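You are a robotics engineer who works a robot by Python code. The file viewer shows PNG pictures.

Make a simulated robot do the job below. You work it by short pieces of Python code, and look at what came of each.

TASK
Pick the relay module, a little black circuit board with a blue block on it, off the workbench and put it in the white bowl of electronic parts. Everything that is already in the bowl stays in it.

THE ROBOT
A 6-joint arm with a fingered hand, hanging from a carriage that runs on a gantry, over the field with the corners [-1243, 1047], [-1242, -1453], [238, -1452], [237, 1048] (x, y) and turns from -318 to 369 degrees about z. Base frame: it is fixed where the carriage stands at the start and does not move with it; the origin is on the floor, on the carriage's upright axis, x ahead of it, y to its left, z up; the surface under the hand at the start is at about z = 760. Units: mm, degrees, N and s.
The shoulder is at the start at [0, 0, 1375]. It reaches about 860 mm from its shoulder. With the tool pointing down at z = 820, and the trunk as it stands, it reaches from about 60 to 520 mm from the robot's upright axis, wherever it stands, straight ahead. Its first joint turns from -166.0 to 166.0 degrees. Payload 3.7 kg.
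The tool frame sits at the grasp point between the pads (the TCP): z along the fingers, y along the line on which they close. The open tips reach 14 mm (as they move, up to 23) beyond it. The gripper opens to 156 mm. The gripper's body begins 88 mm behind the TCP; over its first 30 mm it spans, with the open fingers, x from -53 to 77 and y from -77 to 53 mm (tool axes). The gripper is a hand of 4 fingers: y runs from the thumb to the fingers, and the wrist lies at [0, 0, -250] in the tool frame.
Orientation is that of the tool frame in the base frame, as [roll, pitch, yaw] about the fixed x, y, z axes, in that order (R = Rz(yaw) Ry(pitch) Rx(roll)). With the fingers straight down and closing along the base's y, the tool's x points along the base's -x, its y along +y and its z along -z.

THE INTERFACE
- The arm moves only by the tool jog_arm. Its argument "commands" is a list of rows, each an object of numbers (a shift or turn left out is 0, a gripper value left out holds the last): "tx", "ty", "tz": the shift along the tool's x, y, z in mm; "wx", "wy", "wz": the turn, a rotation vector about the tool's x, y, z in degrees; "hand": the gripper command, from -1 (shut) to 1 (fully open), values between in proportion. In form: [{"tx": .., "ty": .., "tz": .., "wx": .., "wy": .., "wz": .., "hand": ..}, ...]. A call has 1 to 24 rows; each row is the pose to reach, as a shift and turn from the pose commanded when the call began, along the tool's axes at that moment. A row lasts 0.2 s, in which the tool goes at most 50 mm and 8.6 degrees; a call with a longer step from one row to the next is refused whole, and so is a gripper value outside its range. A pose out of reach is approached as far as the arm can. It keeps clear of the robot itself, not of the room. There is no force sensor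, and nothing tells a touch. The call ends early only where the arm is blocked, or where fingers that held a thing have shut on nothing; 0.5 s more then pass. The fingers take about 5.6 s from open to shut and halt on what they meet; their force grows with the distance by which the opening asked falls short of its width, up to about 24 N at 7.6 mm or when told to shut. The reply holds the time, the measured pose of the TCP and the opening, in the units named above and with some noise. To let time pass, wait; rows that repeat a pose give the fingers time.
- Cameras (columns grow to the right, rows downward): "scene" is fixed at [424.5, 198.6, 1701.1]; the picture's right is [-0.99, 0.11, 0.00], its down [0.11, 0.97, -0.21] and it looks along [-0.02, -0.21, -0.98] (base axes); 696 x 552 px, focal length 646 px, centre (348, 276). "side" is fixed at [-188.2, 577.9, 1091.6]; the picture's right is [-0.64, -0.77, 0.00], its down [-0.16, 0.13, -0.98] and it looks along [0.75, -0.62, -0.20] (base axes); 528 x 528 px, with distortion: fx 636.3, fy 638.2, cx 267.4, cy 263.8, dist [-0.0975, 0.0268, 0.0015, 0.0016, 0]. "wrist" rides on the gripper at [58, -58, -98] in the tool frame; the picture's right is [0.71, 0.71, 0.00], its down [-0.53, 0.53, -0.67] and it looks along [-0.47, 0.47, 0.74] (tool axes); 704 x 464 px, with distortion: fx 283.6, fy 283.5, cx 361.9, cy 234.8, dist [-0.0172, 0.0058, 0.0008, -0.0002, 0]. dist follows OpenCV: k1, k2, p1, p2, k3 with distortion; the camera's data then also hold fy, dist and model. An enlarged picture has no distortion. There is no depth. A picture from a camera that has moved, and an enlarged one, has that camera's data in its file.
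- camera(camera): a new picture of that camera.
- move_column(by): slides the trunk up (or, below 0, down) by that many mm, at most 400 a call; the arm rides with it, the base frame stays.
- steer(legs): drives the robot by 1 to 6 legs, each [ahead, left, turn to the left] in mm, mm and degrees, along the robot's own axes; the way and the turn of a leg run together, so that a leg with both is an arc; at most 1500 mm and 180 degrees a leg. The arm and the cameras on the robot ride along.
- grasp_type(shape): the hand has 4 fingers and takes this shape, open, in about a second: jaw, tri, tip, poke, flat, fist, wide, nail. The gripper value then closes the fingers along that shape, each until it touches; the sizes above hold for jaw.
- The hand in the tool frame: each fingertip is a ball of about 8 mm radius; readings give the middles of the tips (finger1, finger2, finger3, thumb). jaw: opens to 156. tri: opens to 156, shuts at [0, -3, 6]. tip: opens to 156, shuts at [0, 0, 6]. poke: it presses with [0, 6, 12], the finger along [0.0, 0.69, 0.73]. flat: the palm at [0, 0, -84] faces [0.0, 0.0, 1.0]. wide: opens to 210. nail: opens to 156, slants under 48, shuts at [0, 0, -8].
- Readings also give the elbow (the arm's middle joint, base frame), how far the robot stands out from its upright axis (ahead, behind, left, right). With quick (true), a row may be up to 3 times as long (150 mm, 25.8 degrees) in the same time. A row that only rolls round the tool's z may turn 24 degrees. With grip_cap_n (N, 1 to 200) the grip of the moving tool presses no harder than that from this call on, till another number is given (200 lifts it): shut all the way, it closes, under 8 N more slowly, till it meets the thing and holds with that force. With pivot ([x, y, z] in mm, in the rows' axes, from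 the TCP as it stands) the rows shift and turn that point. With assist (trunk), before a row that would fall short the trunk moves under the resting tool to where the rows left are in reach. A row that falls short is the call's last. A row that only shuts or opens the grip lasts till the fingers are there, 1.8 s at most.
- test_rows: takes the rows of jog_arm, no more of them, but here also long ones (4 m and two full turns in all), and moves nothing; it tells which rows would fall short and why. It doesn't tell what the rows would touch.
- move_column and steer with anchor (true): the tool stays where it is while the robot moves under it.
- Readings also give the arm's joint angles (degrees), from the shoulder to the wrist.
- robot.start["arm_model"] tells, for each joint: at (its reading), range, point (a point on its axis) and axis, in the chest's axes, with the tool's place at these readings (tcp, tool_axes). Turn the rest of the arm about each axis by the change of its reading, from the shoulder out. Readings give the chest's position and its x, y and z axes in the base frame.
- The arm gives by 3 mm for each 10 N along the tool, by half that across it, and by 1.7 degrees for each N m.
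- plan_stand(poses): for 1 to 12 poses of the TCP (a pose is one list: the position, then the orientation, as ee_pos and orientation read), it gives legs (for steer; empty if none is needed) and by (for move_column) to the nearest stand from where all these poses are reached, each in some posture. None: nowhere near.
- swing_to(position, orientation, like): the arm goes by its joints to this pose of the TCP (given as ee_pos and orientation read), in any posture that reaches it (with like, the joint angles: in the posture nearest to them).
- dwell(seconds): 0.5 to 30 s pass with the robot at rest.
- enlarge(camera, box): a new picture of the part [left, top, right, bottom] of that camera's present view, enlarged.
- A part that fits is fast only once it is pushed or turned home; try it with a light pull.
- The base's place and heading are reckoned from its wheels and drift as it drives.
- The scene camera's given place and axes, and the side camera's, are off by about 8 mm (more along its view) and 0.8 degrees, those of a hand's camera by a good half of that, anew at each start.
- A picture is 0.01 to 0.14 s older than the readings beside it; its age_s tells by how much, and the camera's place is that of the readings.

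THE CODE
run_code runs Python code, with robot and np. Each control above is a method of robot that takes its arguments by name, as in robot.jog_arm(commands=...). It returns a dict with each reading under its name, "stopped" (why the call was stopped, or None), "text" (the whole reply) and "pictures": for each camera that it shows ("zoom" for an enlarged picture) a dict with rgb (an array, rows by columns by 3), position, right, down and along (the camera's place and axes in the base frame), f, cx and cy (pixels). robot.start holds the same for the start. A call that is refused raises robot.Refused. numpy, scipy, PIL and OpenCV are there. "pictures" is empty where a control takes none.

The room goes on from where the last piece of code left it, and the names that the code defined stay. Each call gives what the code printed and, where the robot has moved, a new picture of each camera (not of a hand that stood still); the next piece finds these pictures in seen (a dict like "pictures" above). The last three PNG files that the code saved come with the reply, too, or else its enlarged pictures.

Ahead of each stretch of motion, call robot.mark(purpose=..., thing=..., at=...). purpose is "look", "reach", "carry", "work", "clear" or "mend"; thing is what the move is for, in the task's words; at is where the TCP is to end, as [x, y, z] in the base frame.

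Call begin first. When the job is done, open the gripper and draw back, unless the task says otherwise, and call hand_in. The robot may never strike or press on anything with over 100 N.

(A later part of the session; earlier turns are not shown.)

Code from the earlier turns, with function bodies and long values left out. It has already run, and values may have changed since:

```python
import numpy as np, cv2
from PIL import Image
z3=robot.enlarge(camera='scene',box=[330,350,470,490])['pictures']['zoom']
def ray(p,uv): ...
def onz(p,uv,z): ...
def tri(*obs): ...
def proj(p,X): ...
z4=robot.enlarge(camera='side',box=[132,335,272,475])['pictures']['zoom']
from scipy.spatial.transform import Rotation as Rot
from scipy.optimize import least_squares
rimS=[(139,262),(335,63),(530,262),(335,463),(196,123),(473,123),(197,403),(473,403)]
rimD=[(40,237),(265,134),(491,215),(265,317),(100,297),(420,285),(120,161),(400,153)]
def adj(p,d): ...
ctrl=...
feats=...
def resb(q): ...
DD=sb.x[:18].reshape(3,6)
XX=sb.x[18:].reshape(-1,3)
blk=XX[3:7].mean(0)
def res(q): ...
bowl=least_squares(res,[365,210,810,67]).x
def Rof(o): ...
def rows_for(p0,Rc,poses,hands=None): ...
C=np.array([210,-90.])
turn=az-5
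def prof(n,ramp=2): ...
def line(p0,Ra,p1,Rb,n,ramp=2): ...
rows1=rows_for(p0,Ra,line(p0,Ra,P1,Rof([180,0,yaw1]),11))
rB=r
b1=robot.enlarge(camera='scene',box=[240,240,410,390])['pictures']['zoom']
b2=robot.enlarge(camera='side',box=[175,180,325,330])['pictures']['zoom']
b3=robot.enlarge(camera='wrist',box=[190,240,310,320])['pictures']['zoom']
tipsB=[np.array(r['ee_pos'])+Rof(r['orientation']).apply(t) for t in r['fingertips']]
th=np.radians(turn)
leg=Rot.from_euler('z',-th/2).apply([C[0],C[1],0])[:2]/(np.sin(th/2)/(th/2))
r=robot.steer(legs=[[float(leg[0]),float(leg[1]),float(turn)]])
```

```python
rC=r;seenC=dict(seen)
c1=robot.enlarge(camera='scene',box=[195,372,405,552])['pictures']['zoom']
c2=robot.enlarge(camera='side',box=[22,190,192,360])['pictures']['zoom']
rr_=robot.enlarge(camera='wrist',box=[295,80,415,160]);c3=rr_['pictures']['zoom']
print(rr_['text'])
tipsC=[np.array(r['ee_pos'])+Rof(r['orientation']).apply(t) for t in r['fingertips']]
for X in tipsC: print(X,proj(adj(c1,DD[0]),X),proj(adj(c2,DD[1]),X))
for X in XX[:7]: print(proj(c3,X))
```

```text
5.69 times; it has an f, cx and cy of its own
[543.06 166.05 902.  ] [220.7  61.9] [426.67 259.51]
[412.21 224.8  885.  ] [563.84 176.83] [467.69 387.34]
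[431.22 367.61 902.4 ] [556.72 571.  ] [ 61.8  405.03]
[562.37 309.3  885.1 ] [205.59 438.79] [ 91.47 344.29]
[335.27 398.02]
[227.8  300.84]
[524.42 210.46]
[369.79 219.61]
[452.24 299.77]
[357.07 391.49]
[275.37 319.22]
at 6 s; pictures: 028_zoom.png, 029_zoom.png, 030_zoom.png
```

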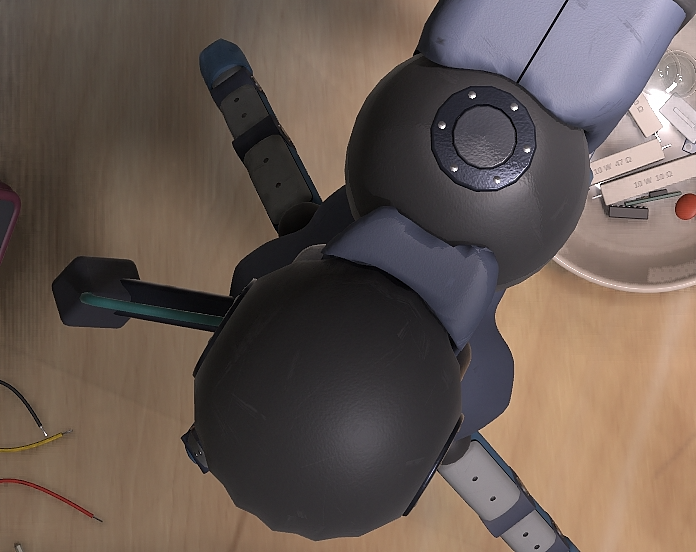

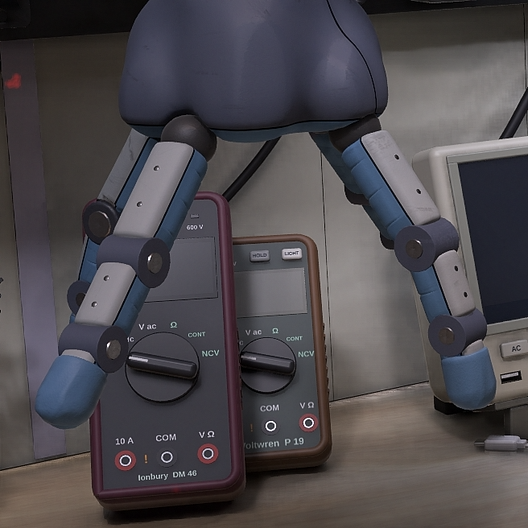

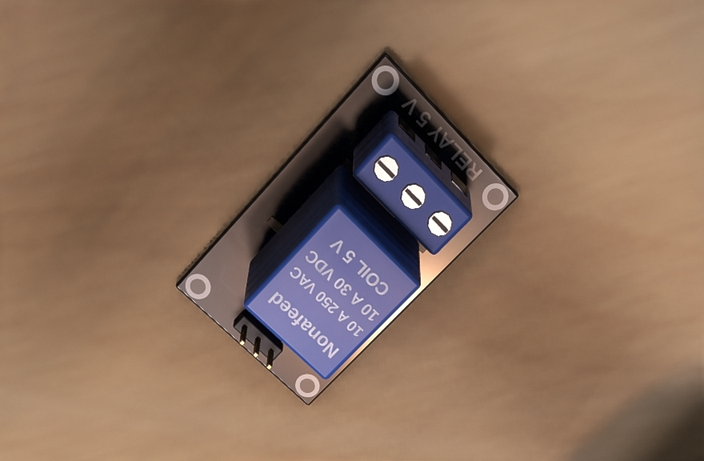

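```python
RG=Rof([180,0,-60.1])
def go(p1,n,hand=None,Rb=None,**kw):
    global r
    p0=np.array(r['ee_pos']);Ra=Rof(r['orientation'])
    rows=rows_for(p0,Ra,line(p0,Ra,p1,Rb if Rb is not None else RG,n),[hand]*n)
    r=robot.jog_arm(commands=rows,**kw);print(r['stopped'],r['text']);return r
go([484,272.5,815],18,hand=34/78-1)
d2=robot.enlarge(camera='side',box=[40,290,190,440])['pictures']['zoom']
d3=robot.enlarge(camera='wrist',box=[265,130,460,260])['pictures']['zoom']
rD=r
tipsD=[np.array(r['ee_pos'])+Rof(r['orientation']).apply(t) for t in r['fingertips']]
for X in tipsD: print(X,proj(adj(d2,DD[1]),X),proj(d3,X))
for X in XX[:7]: print(proj(d3,X))
```

```text
None time: 10.4
ee_pos: [483.1, 273.1, 814.1]
orientation: [179.7, 0.0, -60.2]
width: 33.0
shape: tip
fingertips: [[109.9, -0.1, -7.4], [-0.4, 25.5, 6.0], [-109.5, -0.1, -7.1], [-0.1, -25.0, 7.3]]
joint angles: [-5.9, 28.2, 0.0, 63.5, 0.9, -92.0, -157.6]
elbow: [324.7, 61.5, 1092.3]
joints allow a turn about the tool's z of: [360.0, -50.0]
trunk travel left (down, up): [-601.0, 78.0]
robot x, y, heading: [207.1, -90.7, 47.4]
stands out: [522.0, 94.0, 164.0, 94.0]
chest position: [209.0, -91.7, 1374.5]
chest axes: [[0.6785, 0.7346, 0.0], [-0.7346, 0.6785, 0.0], [0.0, 0.0, 1.0]]
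[537.84 177.8  821.5 ] [409.3  153.48] [1436.24 -419.11]
[460.75 260.76 808.23] [310.43 294.29] [475.13 408.99]
[428.8  368.19 821.2 ] [ 32.2  372.42] [-88.98 701.92]
[504.71 285.59 806.67] [187.96 279.43] [211.   191.05]
[324.86 232.18]
[236.27 159.33]
[488.13  92.89]
[359.17 112.82]
[428.26 175.53]
[344.69 243.22]
[276.1  188.69]
at 10 s; pictures: scene, wrist, side, 032_zoom.png, 033_zoom.png
```

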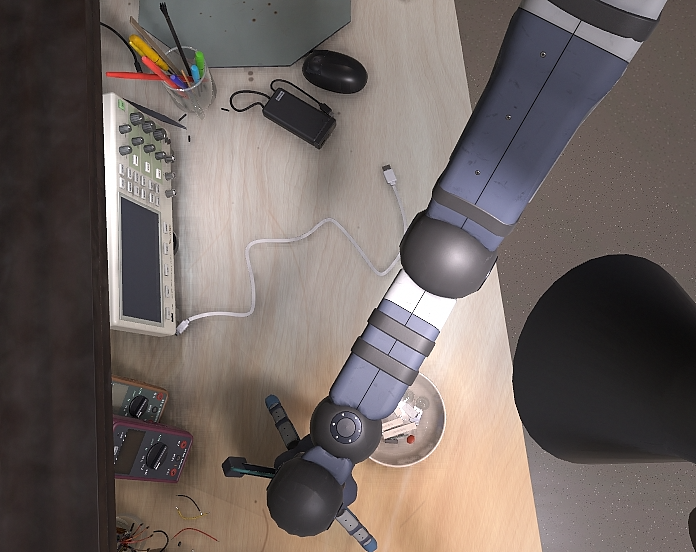

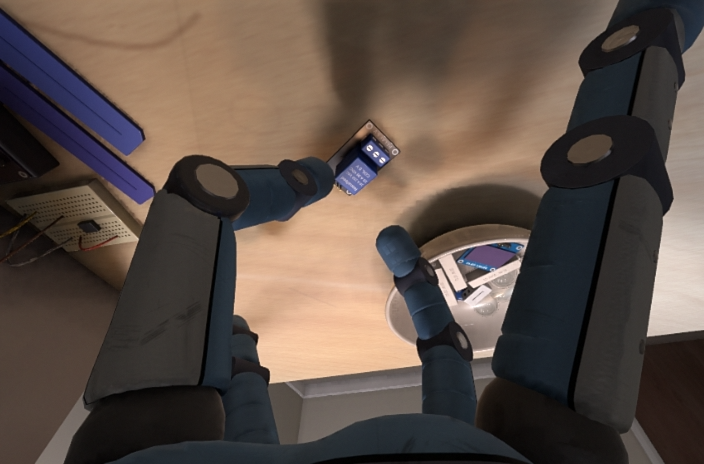

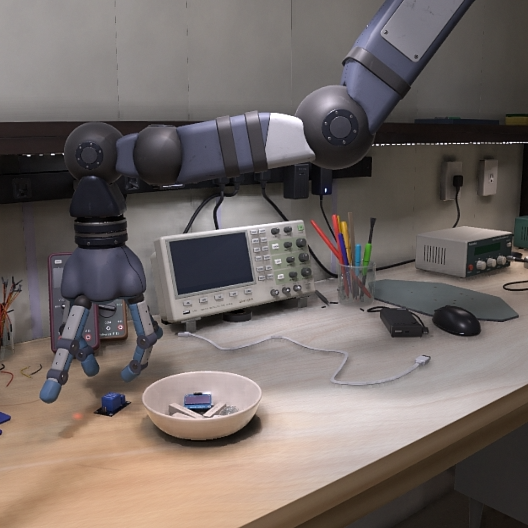

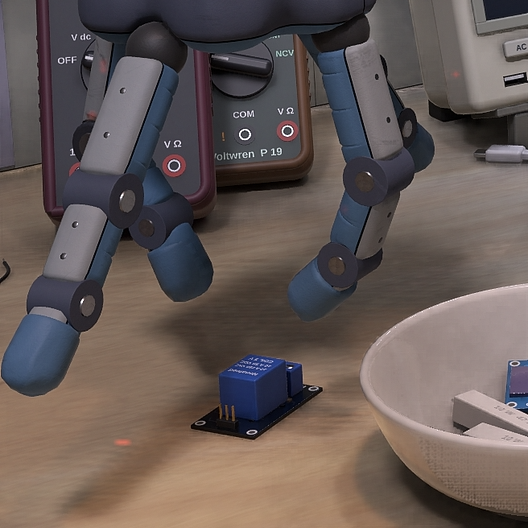

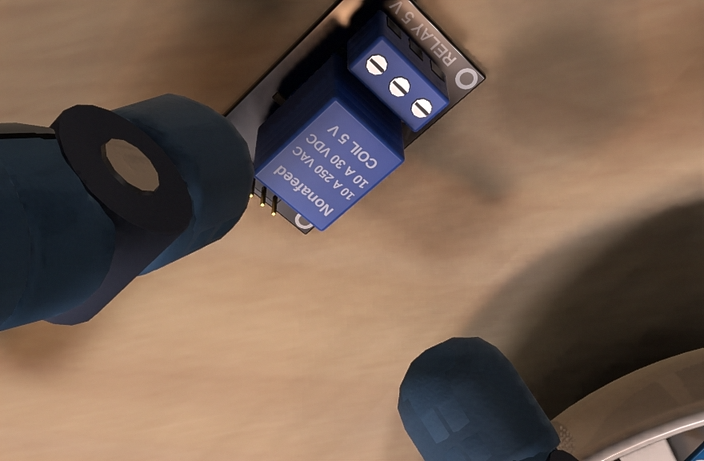

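```python
pD=np.array(rD['ee_pos']);RD=Rof(rD['orientation'])
def on_tool_plane(p,uv,x):
    o,d=ray(p,uv);o=RD.inv().apply(o-pD);d=RD.inv().apply(d);return o+d*(x-o[0])/d[0]
a2=adj(d2,DD[1])
for uv,x in (((337,267),-9),((366,181),-9),((312,294),0),((357,275),-9),((388,190),-9),((384,255),9),((414,178),9)): print(uv,on_tool_plane(a2,uv,x))
print('rim radial from block',np.linalg.norm(bowl[:2]-blk[:2])-bowl[3])
def adjw(p,rd,d,drift=None):
    Rt=Rof(rd['orientation']);dd=np.r_[Rt.apply(d[:3]),Rt.apply(d[3:])]
    if drift is not None: dd[:2]+=drift
    return adj(p,dd)
wobs=[(b3,rB,0,{0:(434,264),2:(383,150),3:(294,247),4:(365,244),5:(392,298),6:(323,301)}),
      (c3,rC,1,{0:(307,385),1:(198,286),2:(495,196),3:(339,204),4:(420,285),5:(328,379),6:(245,305)}),
      (d3,rD,1,{2:(466,79),3:(336,97),4:(404,160),5:(323,231),6:(254,175)})]
ctrl2=ctrl+[(0,b1,(585,216),tipsB[1]),(0,b1,(266,484),tipsB[2]),(0,b1,(96,118),tipsB[3]),(1,b2,(445,416),tipsB[1]),(1,b2,(65,350),tipsB[2]),(1,b2,(275,319),tipsB[3])]
ctrl3=[(0,c1,(221,61),tipsC[0]),(1,c2,(467,383),tipsC[1]),(1,c2,(64,401),tipsC[2]),(1,d2,(313,293),tipsD[1]),(1,d2,(187,276),tipsD[3]),(1,d2,(33,366),tipsD[2])]
def resc(q):
    d=q[:18].reshape(3,6);dr=q[18:20];X=q[20:].reshape(-1,3);r_=list(dr/4)
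    for i,s in enumerate((1,1,.55)): r_+=list(d[i,:3]/(7*s))+list(d[i,3:]/(.6*s))
    for c,p,uv,P in ctrl2: r_+=list((proj(adj(p,d[c]),P)-uv)/4)
    for c,p,uv,P in ctrl3: r_+=list((proj(adj(p,d[c]),P+np.r_[dr,0])-uv)/4)
    for f,P in zip(feats,X):
        for c,p,uv in f:
            r_+=list((proj(adj(p,d[c]) if c<2 else adjw(p,robot.start,d[2]),P)-uv)/(1.5 if c<2 else 1))
    for p,rd,k,ob in wobs:
        for i,uv in ob.items(): r_+=list((proj(adjw(p,rd,d[2],dr*k),X[i])-uv)/4)
    for P,uv in ((tipsD[1],(452,392)),(tipsD[3],(184,174))): r_+=list((proj(adjw(d3,rD,d[2]),P)-uv)/5)
    return r_
sc=least_squares(resc,np.r_[DD[:2].ravel(),np.zeros(8),XX.ravel()])
D2=sc.x[:18].reshape(3,6);drift=sc.x[18:20];X2=sc.x[20:].reshape(-1,3)
print(sc.cost,D2,drift);print(X2[:7]);blk2=X2[3:7].mean(0)-np.r_[drift,0];print('block in robot coords',blk2,'in tool',RD.inv().apply(blk2-pD))
def res(q):
    return [np.linalg.norm(onz(p,uv,q[2])[:2]-q[:2])-q[3] for p,pts in ((adj(z3,D2[0]),rimS),(adj(z4,D2[1]),rimD)) for uv in pts]
bowl=least_squares(res,[365,210,810,67]).x;print('bowl',bowl)
```

```text
(337, 267) [-9.   42.49 -9.25]
(366, 181) [ -9.    55.57 -41.01]
(312, 294) [ 0.   25.87  6.  ]
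(357, 275) [-9.   50.13 -7.4 ]
(388, 190) [ -9.    63.81 -38.83]
(384, 255) [ 9.   49.64 -7.92]
(414, 178) [  9.    62.92 -37.04]
rim radial from block 58.36084421622377
13.657460973506135 [[ 2.29 -0.18 -1.25  0.34 -0.82  0.2 ]
 [-1.25  1.84 -8.01  0.29 -0.55  0.12]
 [-0.14  4.04 -0.82  0.14  0.46  0.01]] [0.96 0.96]
[[467.67 284.1  761.16]
 [485.97 294.58 761.25]
 [486.64 250.94 761.33]
 [496.44 270.18 776.62]
 [483.44 262.58 776.67]
 [474.28 278.52 776.27]
 [487.25 286.13 776.49]]
block in robot coords [484.39 273.39 776.51] in tool [ 0.39 -1.46 37.58]
bowl [374.67 214.85 799.56  67.53]
at 10 s; pictures: none, as the robot has not moved
```

```python
robot.mark(purpose='reach',thing='relay module',at=[485.1,272.1,777.8])
go([485.1,272.1,777.8],7,hand=23/78-1)
e2=robot.enlarge(camera='side',box=[70,335,170,435])['pictures']['zoom']
e3=robot.enlarge(camera='wrist',box=[265,150,460,280])['pictures']['zoom']
rE=r
```

```text
None time: 12.0
ee_pos: [485.7, 272.6, 778.0]
orientation: [-179.8, 0.0, -60.2]
width: 23.0
shape: tip
fingertips: [[113.6, -0.5, -9.5], [0.2, 18.9, 5.9], [-112.8, 0.6, -10.5], [-0.3, -19.4, 6.5]]
joint angles: [-5.8, 29.4, 0.0, 53.6, 1.2, -82.7, -158.0]
elbow: [328.5, 65.6, 1096.5]
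joints allow a turn about the tool's z of: [330.0, -10.0]
trunk travel left (down, up): [-601.0, 78.0]
robot x, y, heading: [207.1, -90.7, 47.4]
stands out: [520.0, 94.0, 165.0, 94.0]
chest position: [209.0, -91.7, 1374.5]
chest axes: [[0.6785, 0.7346, -0.0001], [-0.7346, 0.6785, 0.0], [0.0001, 0.0, 1.0]]
at 12 s; pictures: scene, wrist, side, 036_zoom.png, 037_zoom.png
```

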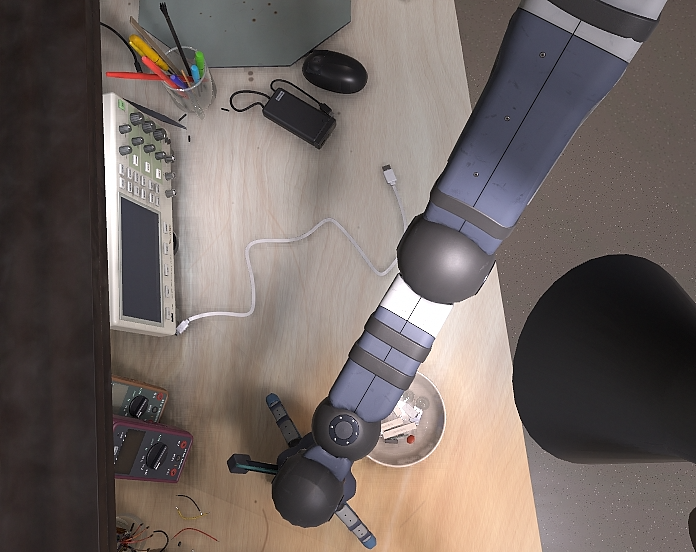

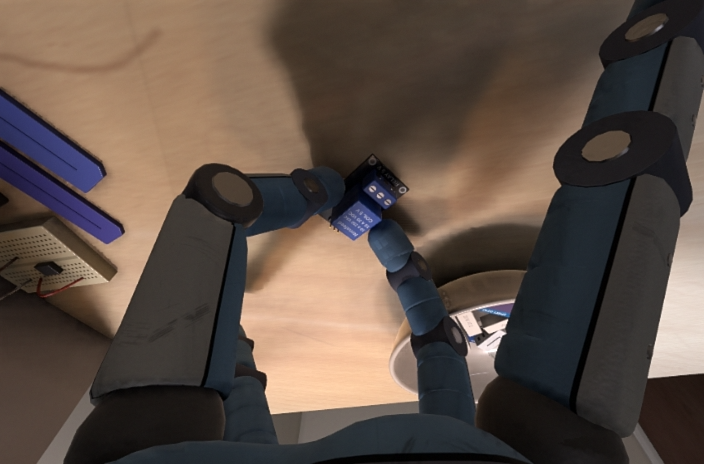

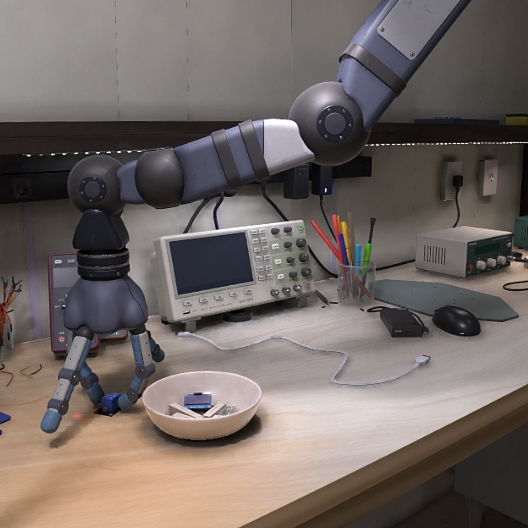

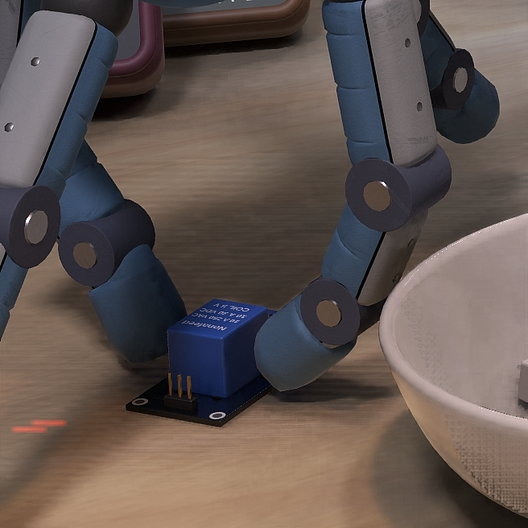

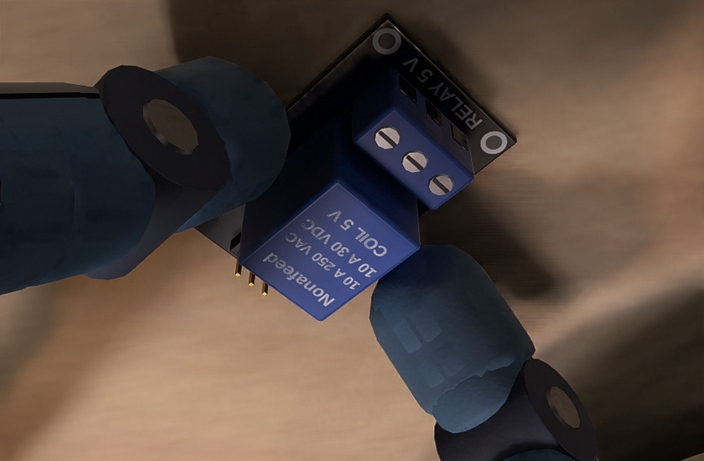

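```python
r=robot.jog_arm(commands=[{'hand':-1}],grip_cap_n=10);print(r['stopped'],r['text'])
f2=robot.enlarge(camera='side',box=[70,335,170,435])['pictures']['zoom']
f3=robot.enlarge(camera='wrist',box=[265,150,460,280])['pictures']['zoom']
f4=robot.enlarge(camera='side',box=[160,365,245,450])['pictures']['zoom']
A3=adj(z3,D2[0]);A4=adj(z4,D2[1])
for n,a,b in (('oled',(194,248),(208,225)),('oled',(230,180),(294,222)),('oled',(297,217),(293,266)),('oled',(260,286),(206,270)),('47R',(226,310),(164,253)),('47R',(235,336),(141,261)),('5W',(277,167),(333,250)),('5W',(298,154),(357,254)),('10R',(279,324),(175,289)),('10R',(286,350),(153,300))):
    print(n,tri((A3,a),(A4,b)))
```

```text
None time: 13.3
ee_pos: [486.0, 272.8, 778.2]
orientation: [-179.6, -0.1, -60.2]
width: 14.6
shape: tip
fingertips: [[102.8, 0.3, -2.3], [0.4, 12.7, 5.5], [-103.6, -0.3, -1.8], [0.3, -12.8, 5.6]]
joint angles: [-5.8, 29.4, 0.0, 53.6, 1.4, -82.7, -158.1]
elbow: [328.5, 65.6, 1096.5]
joints allow a turn about the tool's z of: [330.0, -10.0]
trunk travel left (down, up): [-601.0, 78.0]
robot x, y, heading: [207.1, -90.7, 47.4]
stands out: [516.0, 94.0, 155.0, 94.0]
chest position: [209.1, -91.6, 1374.5]
chest axes: [[0.6785, 0.7346, 0.0], [-0.7346, 0.6785, 0.0], [0.0, 0.0, 1.0]]
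oled (array([422.21, 205.72, 779.23]), [0.3927398461011638, 0.3927398461012375])
oled (array([406.77, 183.32, 778.99]), [0.10407596755008126, 0.10407596755011571])
oled (array([384.56, 198.76, 775.95]), [0.25897140428245335, 0.25897140428249193])
oled (array([400.22, 220.94, 775.76]), [0.008254780946803085, 0.008254780946709806])
47R (array([413.2 , 227.88, 779.05]), [0.11618253248130457, 0.11618253248127841])
47R (array([411.14, 237.14, 779.79]), [0.272493917748358, 0.27249391774844456])
5W (array([389.43, 180.43, 774.33]), [0.05428091339801097, 0.05428091339808423])
5W (array([381.47, 176.72, 774.58]), [0.10250387659457467, 0.10250387659453332])
10R (array([395.19, 234.88, 775.41]), [0.29234451300356756, 0.29234451300355935])
10R (array([393.65, 243.81, 775.06]), [0.0800109555302495, 0.0800109555302451])
at 13 s; pictures: scene, wrist, side, 040_zoom.png, 041_zoom.png, 042_zoom.png
```

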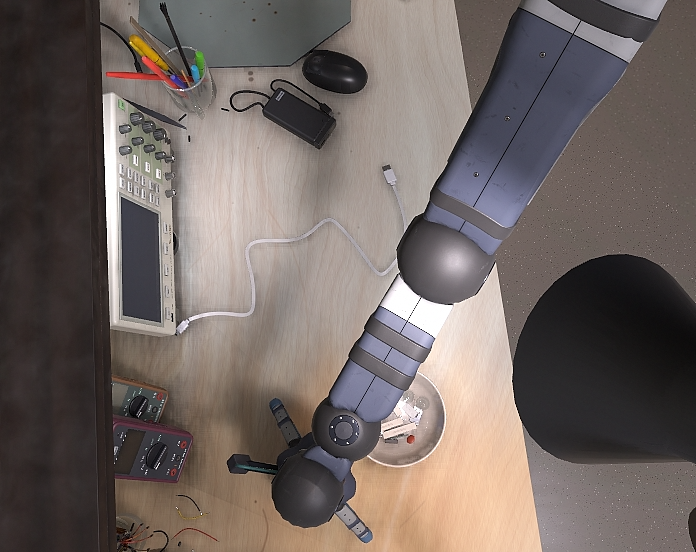

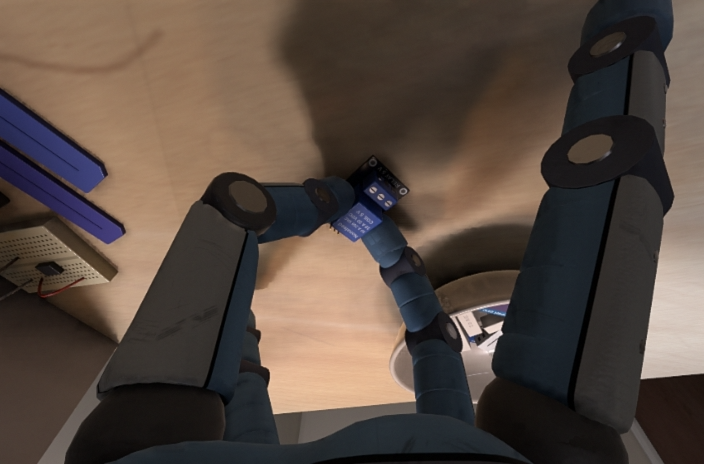

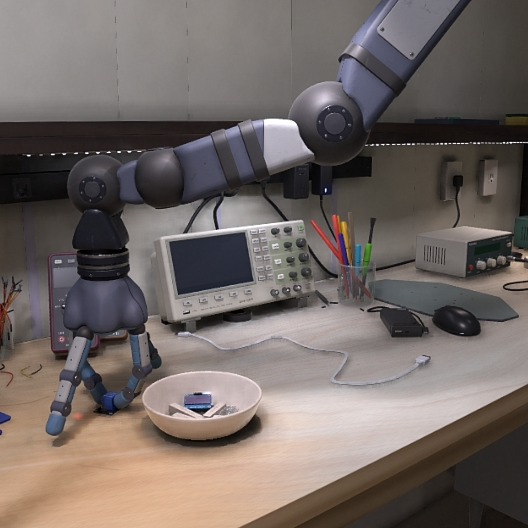

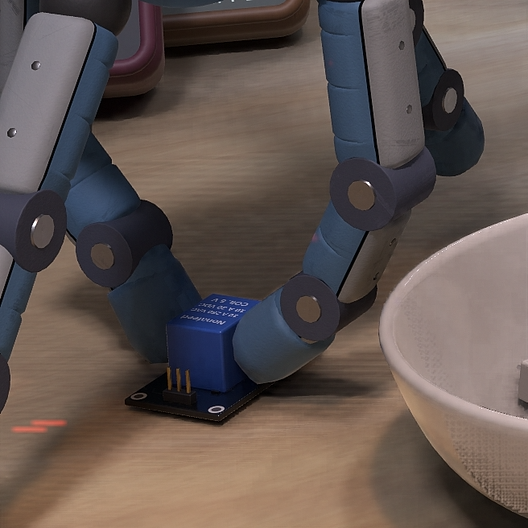

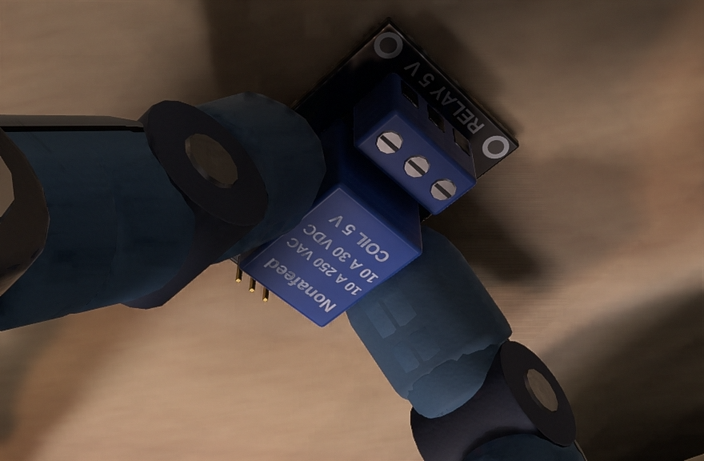

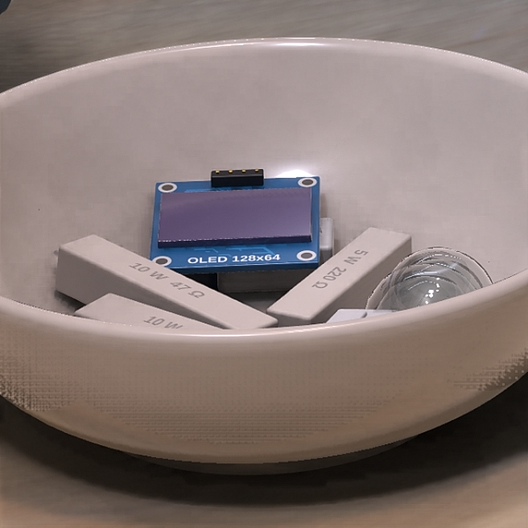

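```python
robot.mark(purpose='carry',thing='relay module',at=[364,214,794])
def bez(P,n,ramp=2):
    from math import comb
    P=np.array(P,float);m=len(P)-1;t=np.linspace(0,1,400)
    B=sum(comb(m,i)*np.outer(t**i*(1-t)**(m-i),P[i]) for i in range(m+1))
    L=np.r_[0,np.cumsum(np.linalg.norm(np.diff(B,axis=0),axis=1))];s=prof(n,ramp)*L[-1]
    return np.array([np.interp(s,L,B[:,k]) for k in range(3)]).T
p0=np.array(r['ee_pos']);Ra=Rof(r['orientation'])
path=bez([p0,p0+[0,0,85],[415,240,858],[364,214,826]],12,3);print(path)
rows=rows_for(p0,Ra,[(p,Ra) for p in path])
t=robot.test_rows(commands=rows)['text'];print(t)
if 'every row is in reach' in t:
    r=robot.jog_arm(commands=rows);print(r['stopped'],r['text']);rG=r
    g2=robot.enlarge(camera='side',box=[130,305,280,455])['pictures']['zoom']
    g3=robot.enlarge(camera='wrist',box=[235,90,475,250])['pictures']['zoom']
```

```text
[[485.91 272.76 783.29]
 [485.15 272.41 793.43]
 [482.21 271.04 808.32]
 [473.87 267.16 826.37]
 [460.05 260.68 839.62]
 [442.75 252.5  846.26]
 [424.44 243.76 847.32]
 [406.32 235.   844.43]
 [388.79 226.42 838.7 ]
 [376.15 220.13 832.91]
 [367.99 216.03 828.42]
 [364.   214.   826.  ]]
every row is in reach
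fingertips at the last pose, as now bent (base frame): [[415.0, 124.0, 829.0], [353.0, 207.0, 822.0], [312.0, 303.0, 829.0], [375.0, 220.0, 822.0]]
None time: 16.1
ee_pos: [364.3, 213.5, 827.9]
orientation: [-179.6, -0.1, -60.2]
width: 14.7
shape: tip
fingertips: [[89.5, -0.6, 4.8], [0.4, 12.7, 5.5], [-89.3, -0.2, 4.9], [0.3, -12.8, 5.6]]
joint angles: [-15.6, 6.7, 0.0, 98.5, -1.0, -104.9, -146.0]
elbow: [243.1, -25.5, 1040.6]
joints allow a turn about the tool's z of: [320.0, -20.0]
trunk travel left (down, up): [-601.0, 78.0]
robot x, y, heading: [207.1, -90.7, 47.4]
stands out: [389.0, 94.0, 189.0, 94.0]
chest position: [209.0, -91.7, 1374.5]
chest axes: [[0.6785, 0.7346, -0.0001], [-0.7346, 0.6785, 0.0], [0.0, 0.0, 1.0]]
at 16 s; pictures: scene, wrist, side, 046_zoom.png, 047_zoom.png
```

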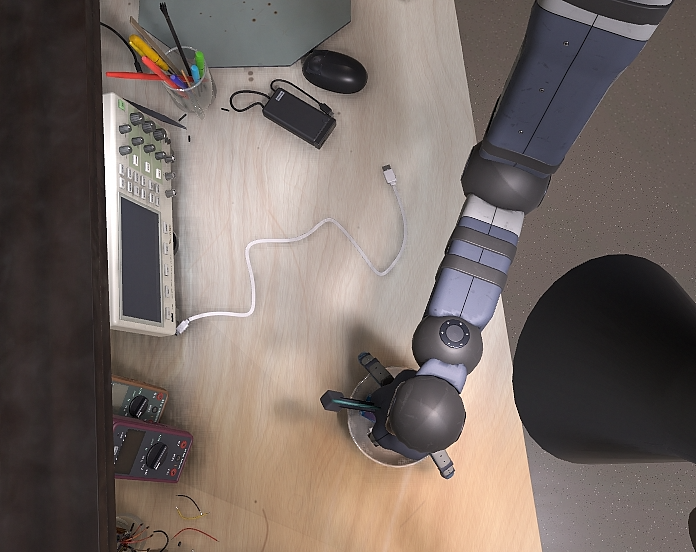

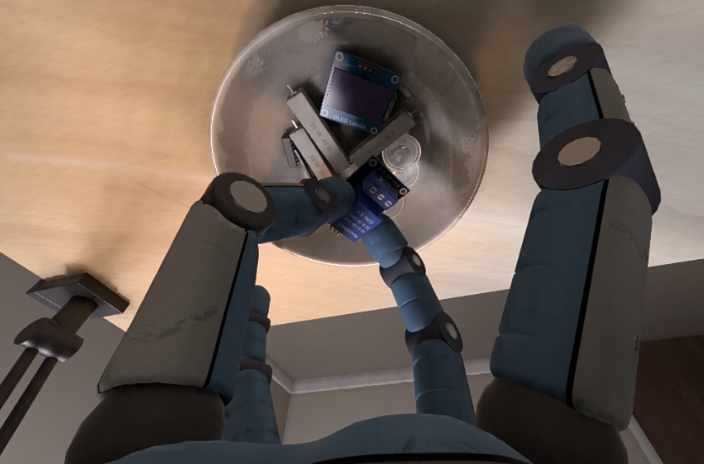

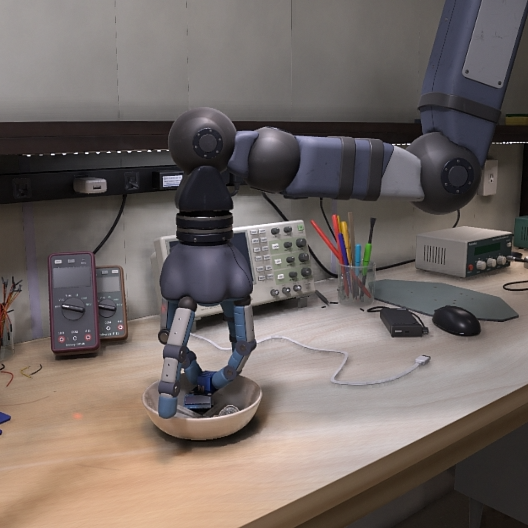

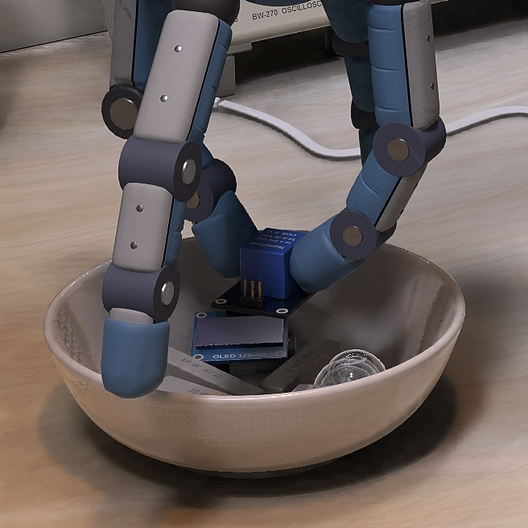

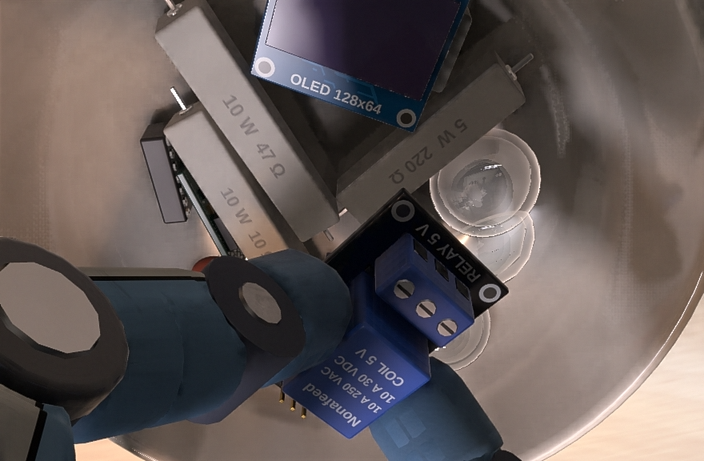

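```python
print(robot.test_rows(commands=[{'tz':0.0}])['text'])
G3=adjw(g3,rG,D2[2],drift)
for n,a,b in (('oled',(297,217),(406,117)),('oled',(260,286),(264,67)),('47R in',(361,288),(304,241)),('47R in',(351,264),(337,220)),('47R out',(235,336),(156,36)),('5W in',(336,262),(337,200)),('5W out',(298,154),(525,100)),('5W out',(277,167),(501,65)),('10R out',(286,350),(163,128))):
    print(n,tri((A3,a),(G3,b)))
F4=adj(f4,D2[1])
for n,a,b in (('47R in',(351,264),(277,320)),('5W in',(336,262),(267,311)),('grey',(353,228),(338,310)),('grey',(372,206),(392,311))):
    print(n,tri((A3,a),(F4,b)))
im=Image.fromarray(z3['rgb']).crop((170,110,490,400)).resize((1280,1160),Image.LANCZOS)
from PIL import ImageDraw
dr_=ImageDraw.Draw(im);ex=np.array([.497,-.868]);ey=np.array([-.868,-.497])
for c,col in (((366,213),'red'),((369,219),'lime')):
    pts=[(proj(A3,[*(np.array(c)+drift+a*21.5*ex+b*13*ey),773])-[170,110])*4 for a,b in ((1,1),(1,-1),(-1,-1),(-1,1),(1,1))]
    dr_.line([tuple(p) for p in pts],fill=col,width=2)
im.save('plan.png')
Image.fromarray(seenC['wrist']['rgb']).crop((390,170,500,265)).resize((990,855),Image.LANCZOS).save('bowlC.png')
```

```text
every row is in reach
fingertips at the last pose, as now bent (base frame): [[408.0, 136.0, 822.0], [353.0, 207.0, 822.0], [319.0, 290.0, 822.0], [375.0, 220.0, 822.0]]
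oled (array([384.62, 199.49, 776.69]), [0.9634909278737799, 0.963490927873844])
oled (array([400.77, 221.36, 780.54]), [0.6886609470286907, 0.6886609470286836])
47R in (array([365.22, 226.01, 776.96]), [0.7622556160665718, 0.7622556160666164])
47R in (array([367.79, 217.78, 776.75]), [1.114258328809064, 1.114258328808966])
47R out (array([411.19, 236.85, 783.27]), [0.1562328890363869, 0.1562328890364147])
5W in (array([373.04, 216.31, 778.97]), [0.9210578725568714, 0.9210578725569021])
5W out (array([381.22, 177.56, 774.02]), [0.9506058912052096, 0.9506058912051862])
5W out (array([389.37, 181.18, 776.38]), [0.7648090993751948, 0.7648090993751364])
10R out (array([394.24, 244.16, 776.93]), [0.7588176241581194, 0.7588176241582143])
47R in (array([367.36, 216.97, 774.43]), [0.2260073417841621, 0.22600734178415063])
5W in (array([372.53, 215.73, 773.98]), [0.2191862719678875, 0.21918627196790427])
grey (array([365.18, 204.79, 773.48]), [0.41191326629030517, 0.4119132662903383])
grey (array([357.59, 197.93, 773.89]), [0.480744783644226, 0.4807447836442999])
at 16 s; pictures: scene, wrist, side, plan.png, bowlC.png
```

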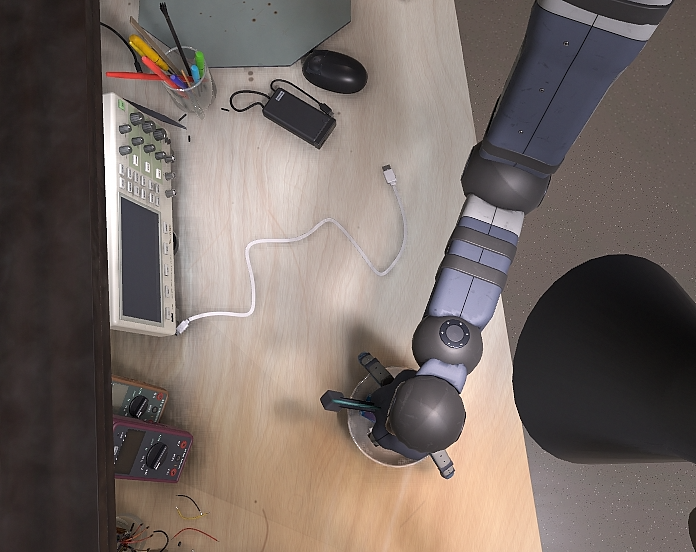

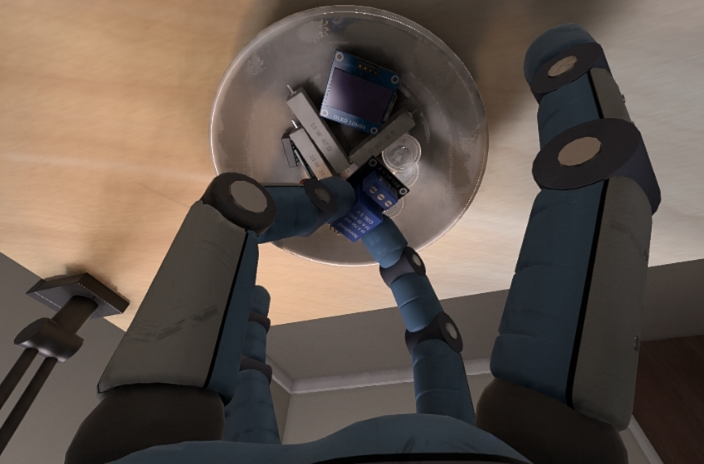

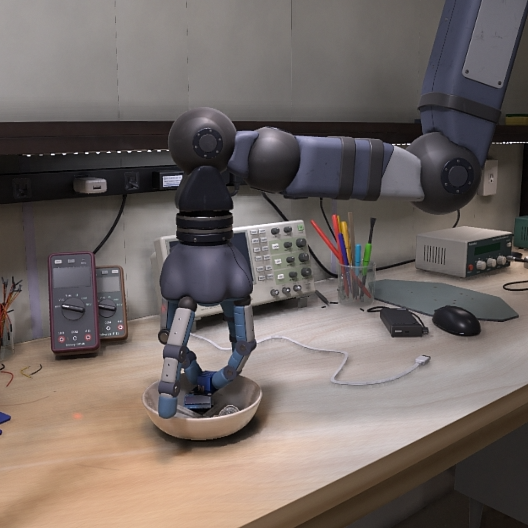

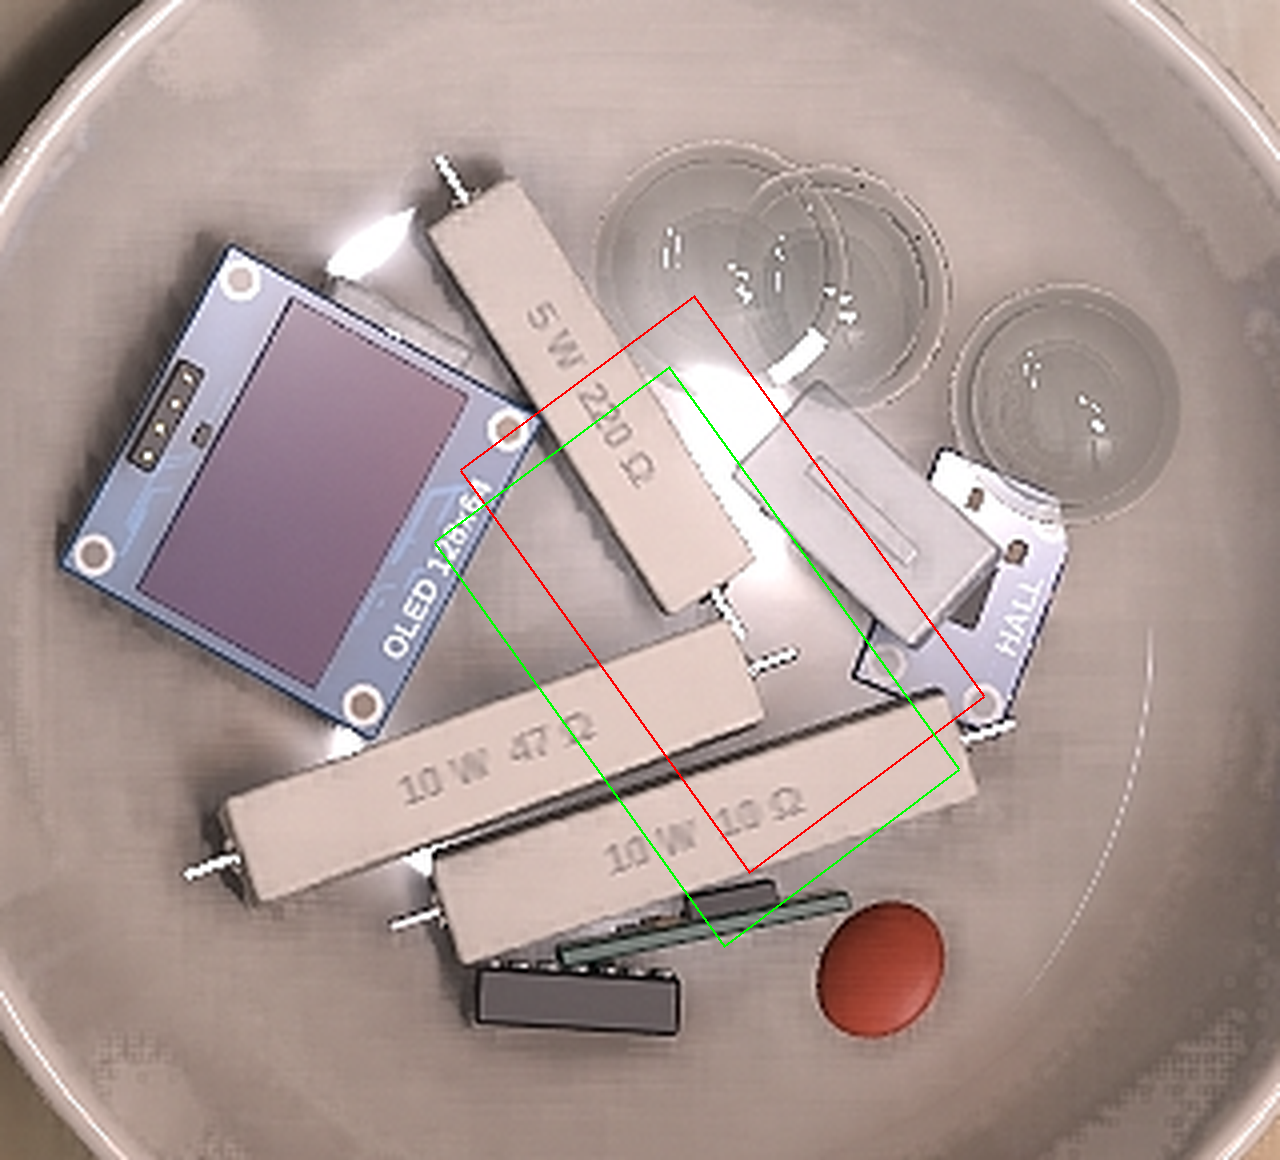

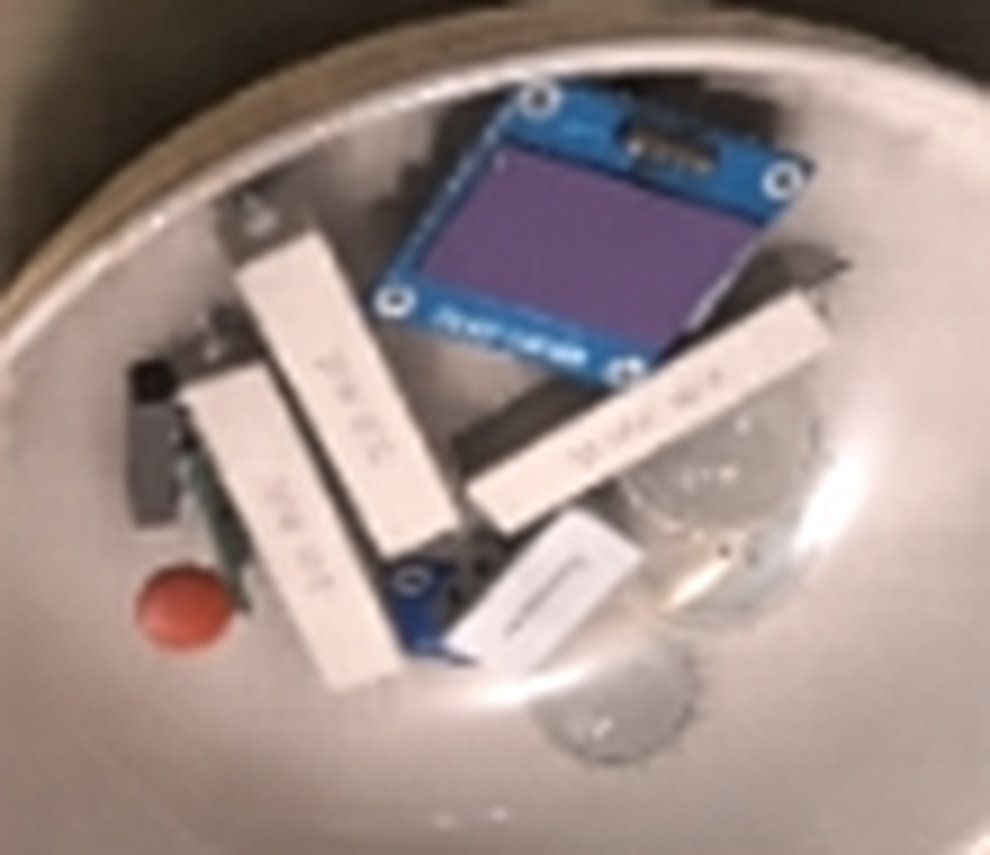

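```python
robot.mark(purpose='carry',thing='relay module',at=[367.5,213.5,794.5])
go([367.5,213.5,794.5],7,Rb=Rof(r['orientation']))
rH=r
h2=robot.enlarge(camera='side',box=[130,315,280,465])['pictures']['zoom']
h3=robot.enlarge(camera='wrist',box=[235,90,475,250])['pictures']['zoom']
```

```text
None time: 17.8
ee_pos: [366.0, 215.1, 794.3]
orientation: [-179.6, -0.1, -60.2]
width: 15.3
shape: tip
fingertips: [[89.5, -0.6, 4.8], [0.4, 12.7, 5.5], [-89.3, -0.2, 4.9], [0.3, -12.8, 5.6]]
joint angles: [-15.1, 6.8, 0.0, 91.4, -1.4, -97.9, -146.1]
elbow: [242.9, -24.8, 1042.6]
joints allow a turn about the tool's z of: [320.0, -30.0]
trunk travel left (down, up): [-601.0, 78.0]
robot x, y, heading: [207.1, -90.7, 47.4]
stands out: [392.0, 94.0, 187.0, 94.0]
chest position: [209.1, -91.6, 1374.7]
chest axes: [[0.6785, 0.7346, 0.0001], [-0.7346, 0.6785, 0.0], [-0.0001, 0.0, 1.0]]
at 18 s; pictures: scene, wrist, side, 052_zoom.png, 053_zoom.png
```

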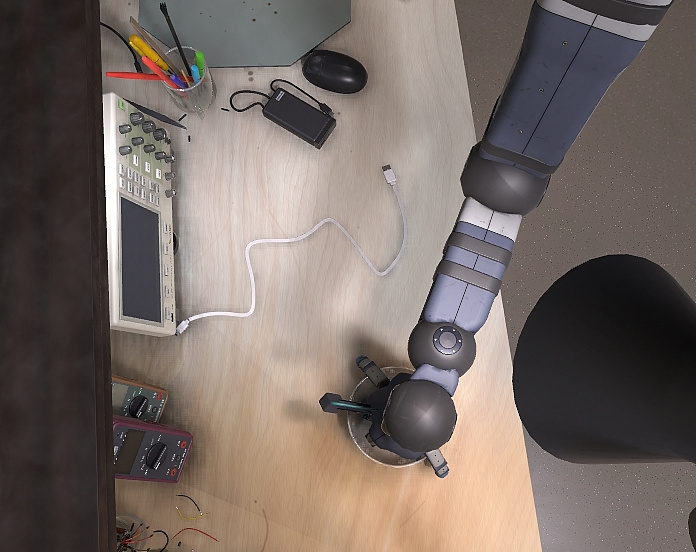

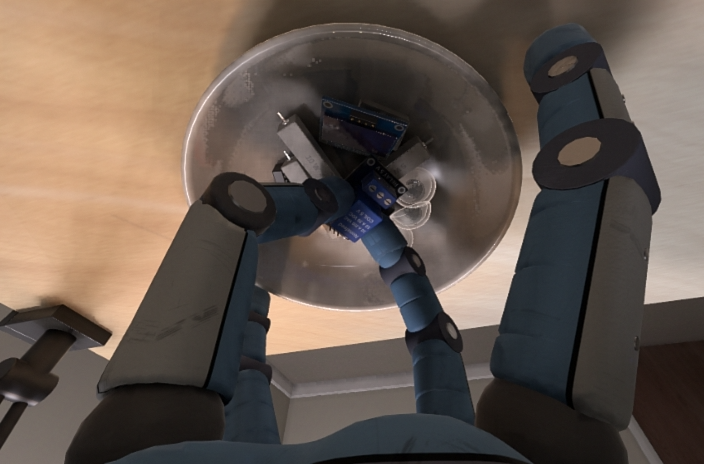

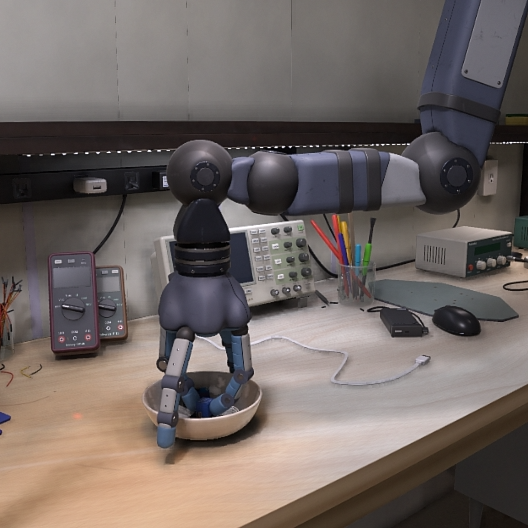

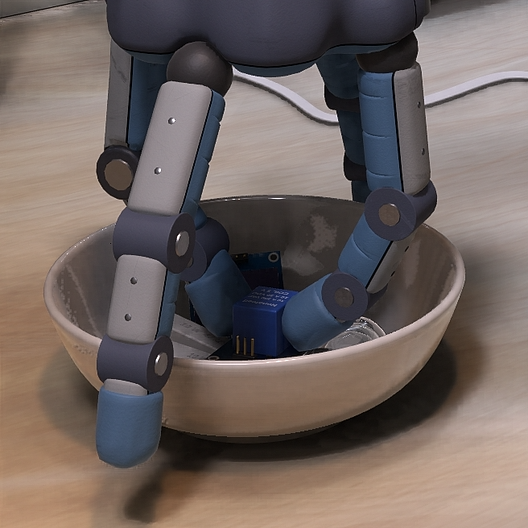

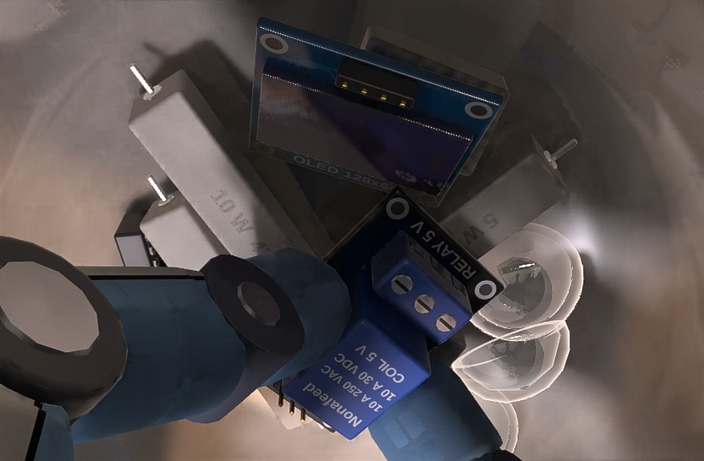

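```python
robot.mark(purpose='clear',thing='relay module',at=[450,200,882])
p0=np.array(r['ee_pos']);Ra=Rof(r['orientation'])
path=bez([p0,p0+[0,0,70],[375,214,872],[450,200,882]],9,3)
rows=rows_for(p0,Ra,[(p,Ra) for p in path])
t=robot.test_rows(commands=rows)['text'];print(path,t)
if 'every row is in reach' in t:
    r=robot.jog_arm(commands=[{'hand':27/78-1}]);print(r['stopped'],r['width'],r['fingertips'])
    if r['width']>21:
        r=robot.jog_arm(commands=rows);print(r['stopped'],r['text'])
k1=robot.enlarge(camera='scene',box=[330,350,470,490])['pictures']['zoom']
k2=robot.enlarge(camera='side',box=[132,335,272,475])['pictures']['zoom']
u,v=proj(robot.camera(camera='wrist')['pictures']['wrist'],[374,214,785])
k3=robot.enlarge(camera='wrist',box=[int(u-120),int(v-80),int(u+120),int(v+80)])['pictures']['zoom']
```

```text
[[366.03 215.1  800.34]
 [366.29 215.06 812.43]
 [367.68 214.85 830.49]
 [374.5  213.73 853.49]
 [392.13 210.63 869.14]
 [414.8  206.52 876.28]
 [432.35 203.28 879.47]
 [444.11 201.1  881.2 ]
 [450.   200.   882.  ]] every row is in reach
fingertips at the last pose, as now bent (base frame): [[496.0, 121.0, 876.0], [440.0, 192.0, 876.0], [407.0, 276.0, 876.0], [462.0, 205.0, 876.0]]
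None 25.8 [[108.4, 0.3, -4.8], [0.0, 20.7, 6.3], [-106.7, 0.5, -4.5], [0.6, -19.5, 6.1]]
None time: 21.9
ee_pos: [452.5, 198.1, 880.2]
orientation: [-179.6, -0.1, -60.2]
width: 26.8
shape: tip
fingertips: [[113.5, 0.5, -10.5], [0.0, 20.7, 6.3], [-108.8, -0.7, -5.4], [-0.7, -20.8, 5.8]]
joint angles: [-2.8, 14.8, 0.0, 99.0, -0.3, -113.5, -159.4]
elbow: [285.1, 0.3, 1055.6]
joints allow a turn about the tool's z of: [330.0, -10.0]
trunk travel left (down, up): [-601.0, 78.0]
robot x, y, heading: [207.1, -90.7, 47.4]
stands out: [444.0, 94.0, 136.0, 103.0]
chest position: [209.1, -91.6, 1374.5]
chest axes: [[0.6785, 0.7346, 0.0], [-0.7346, 0.6785, 0.0], [0.0, 0.0, 1.0]]
at 22 s; pictures: scene, wrist, side, 058_zoom.png, 059_zoom.png, 061_zoom.png
```

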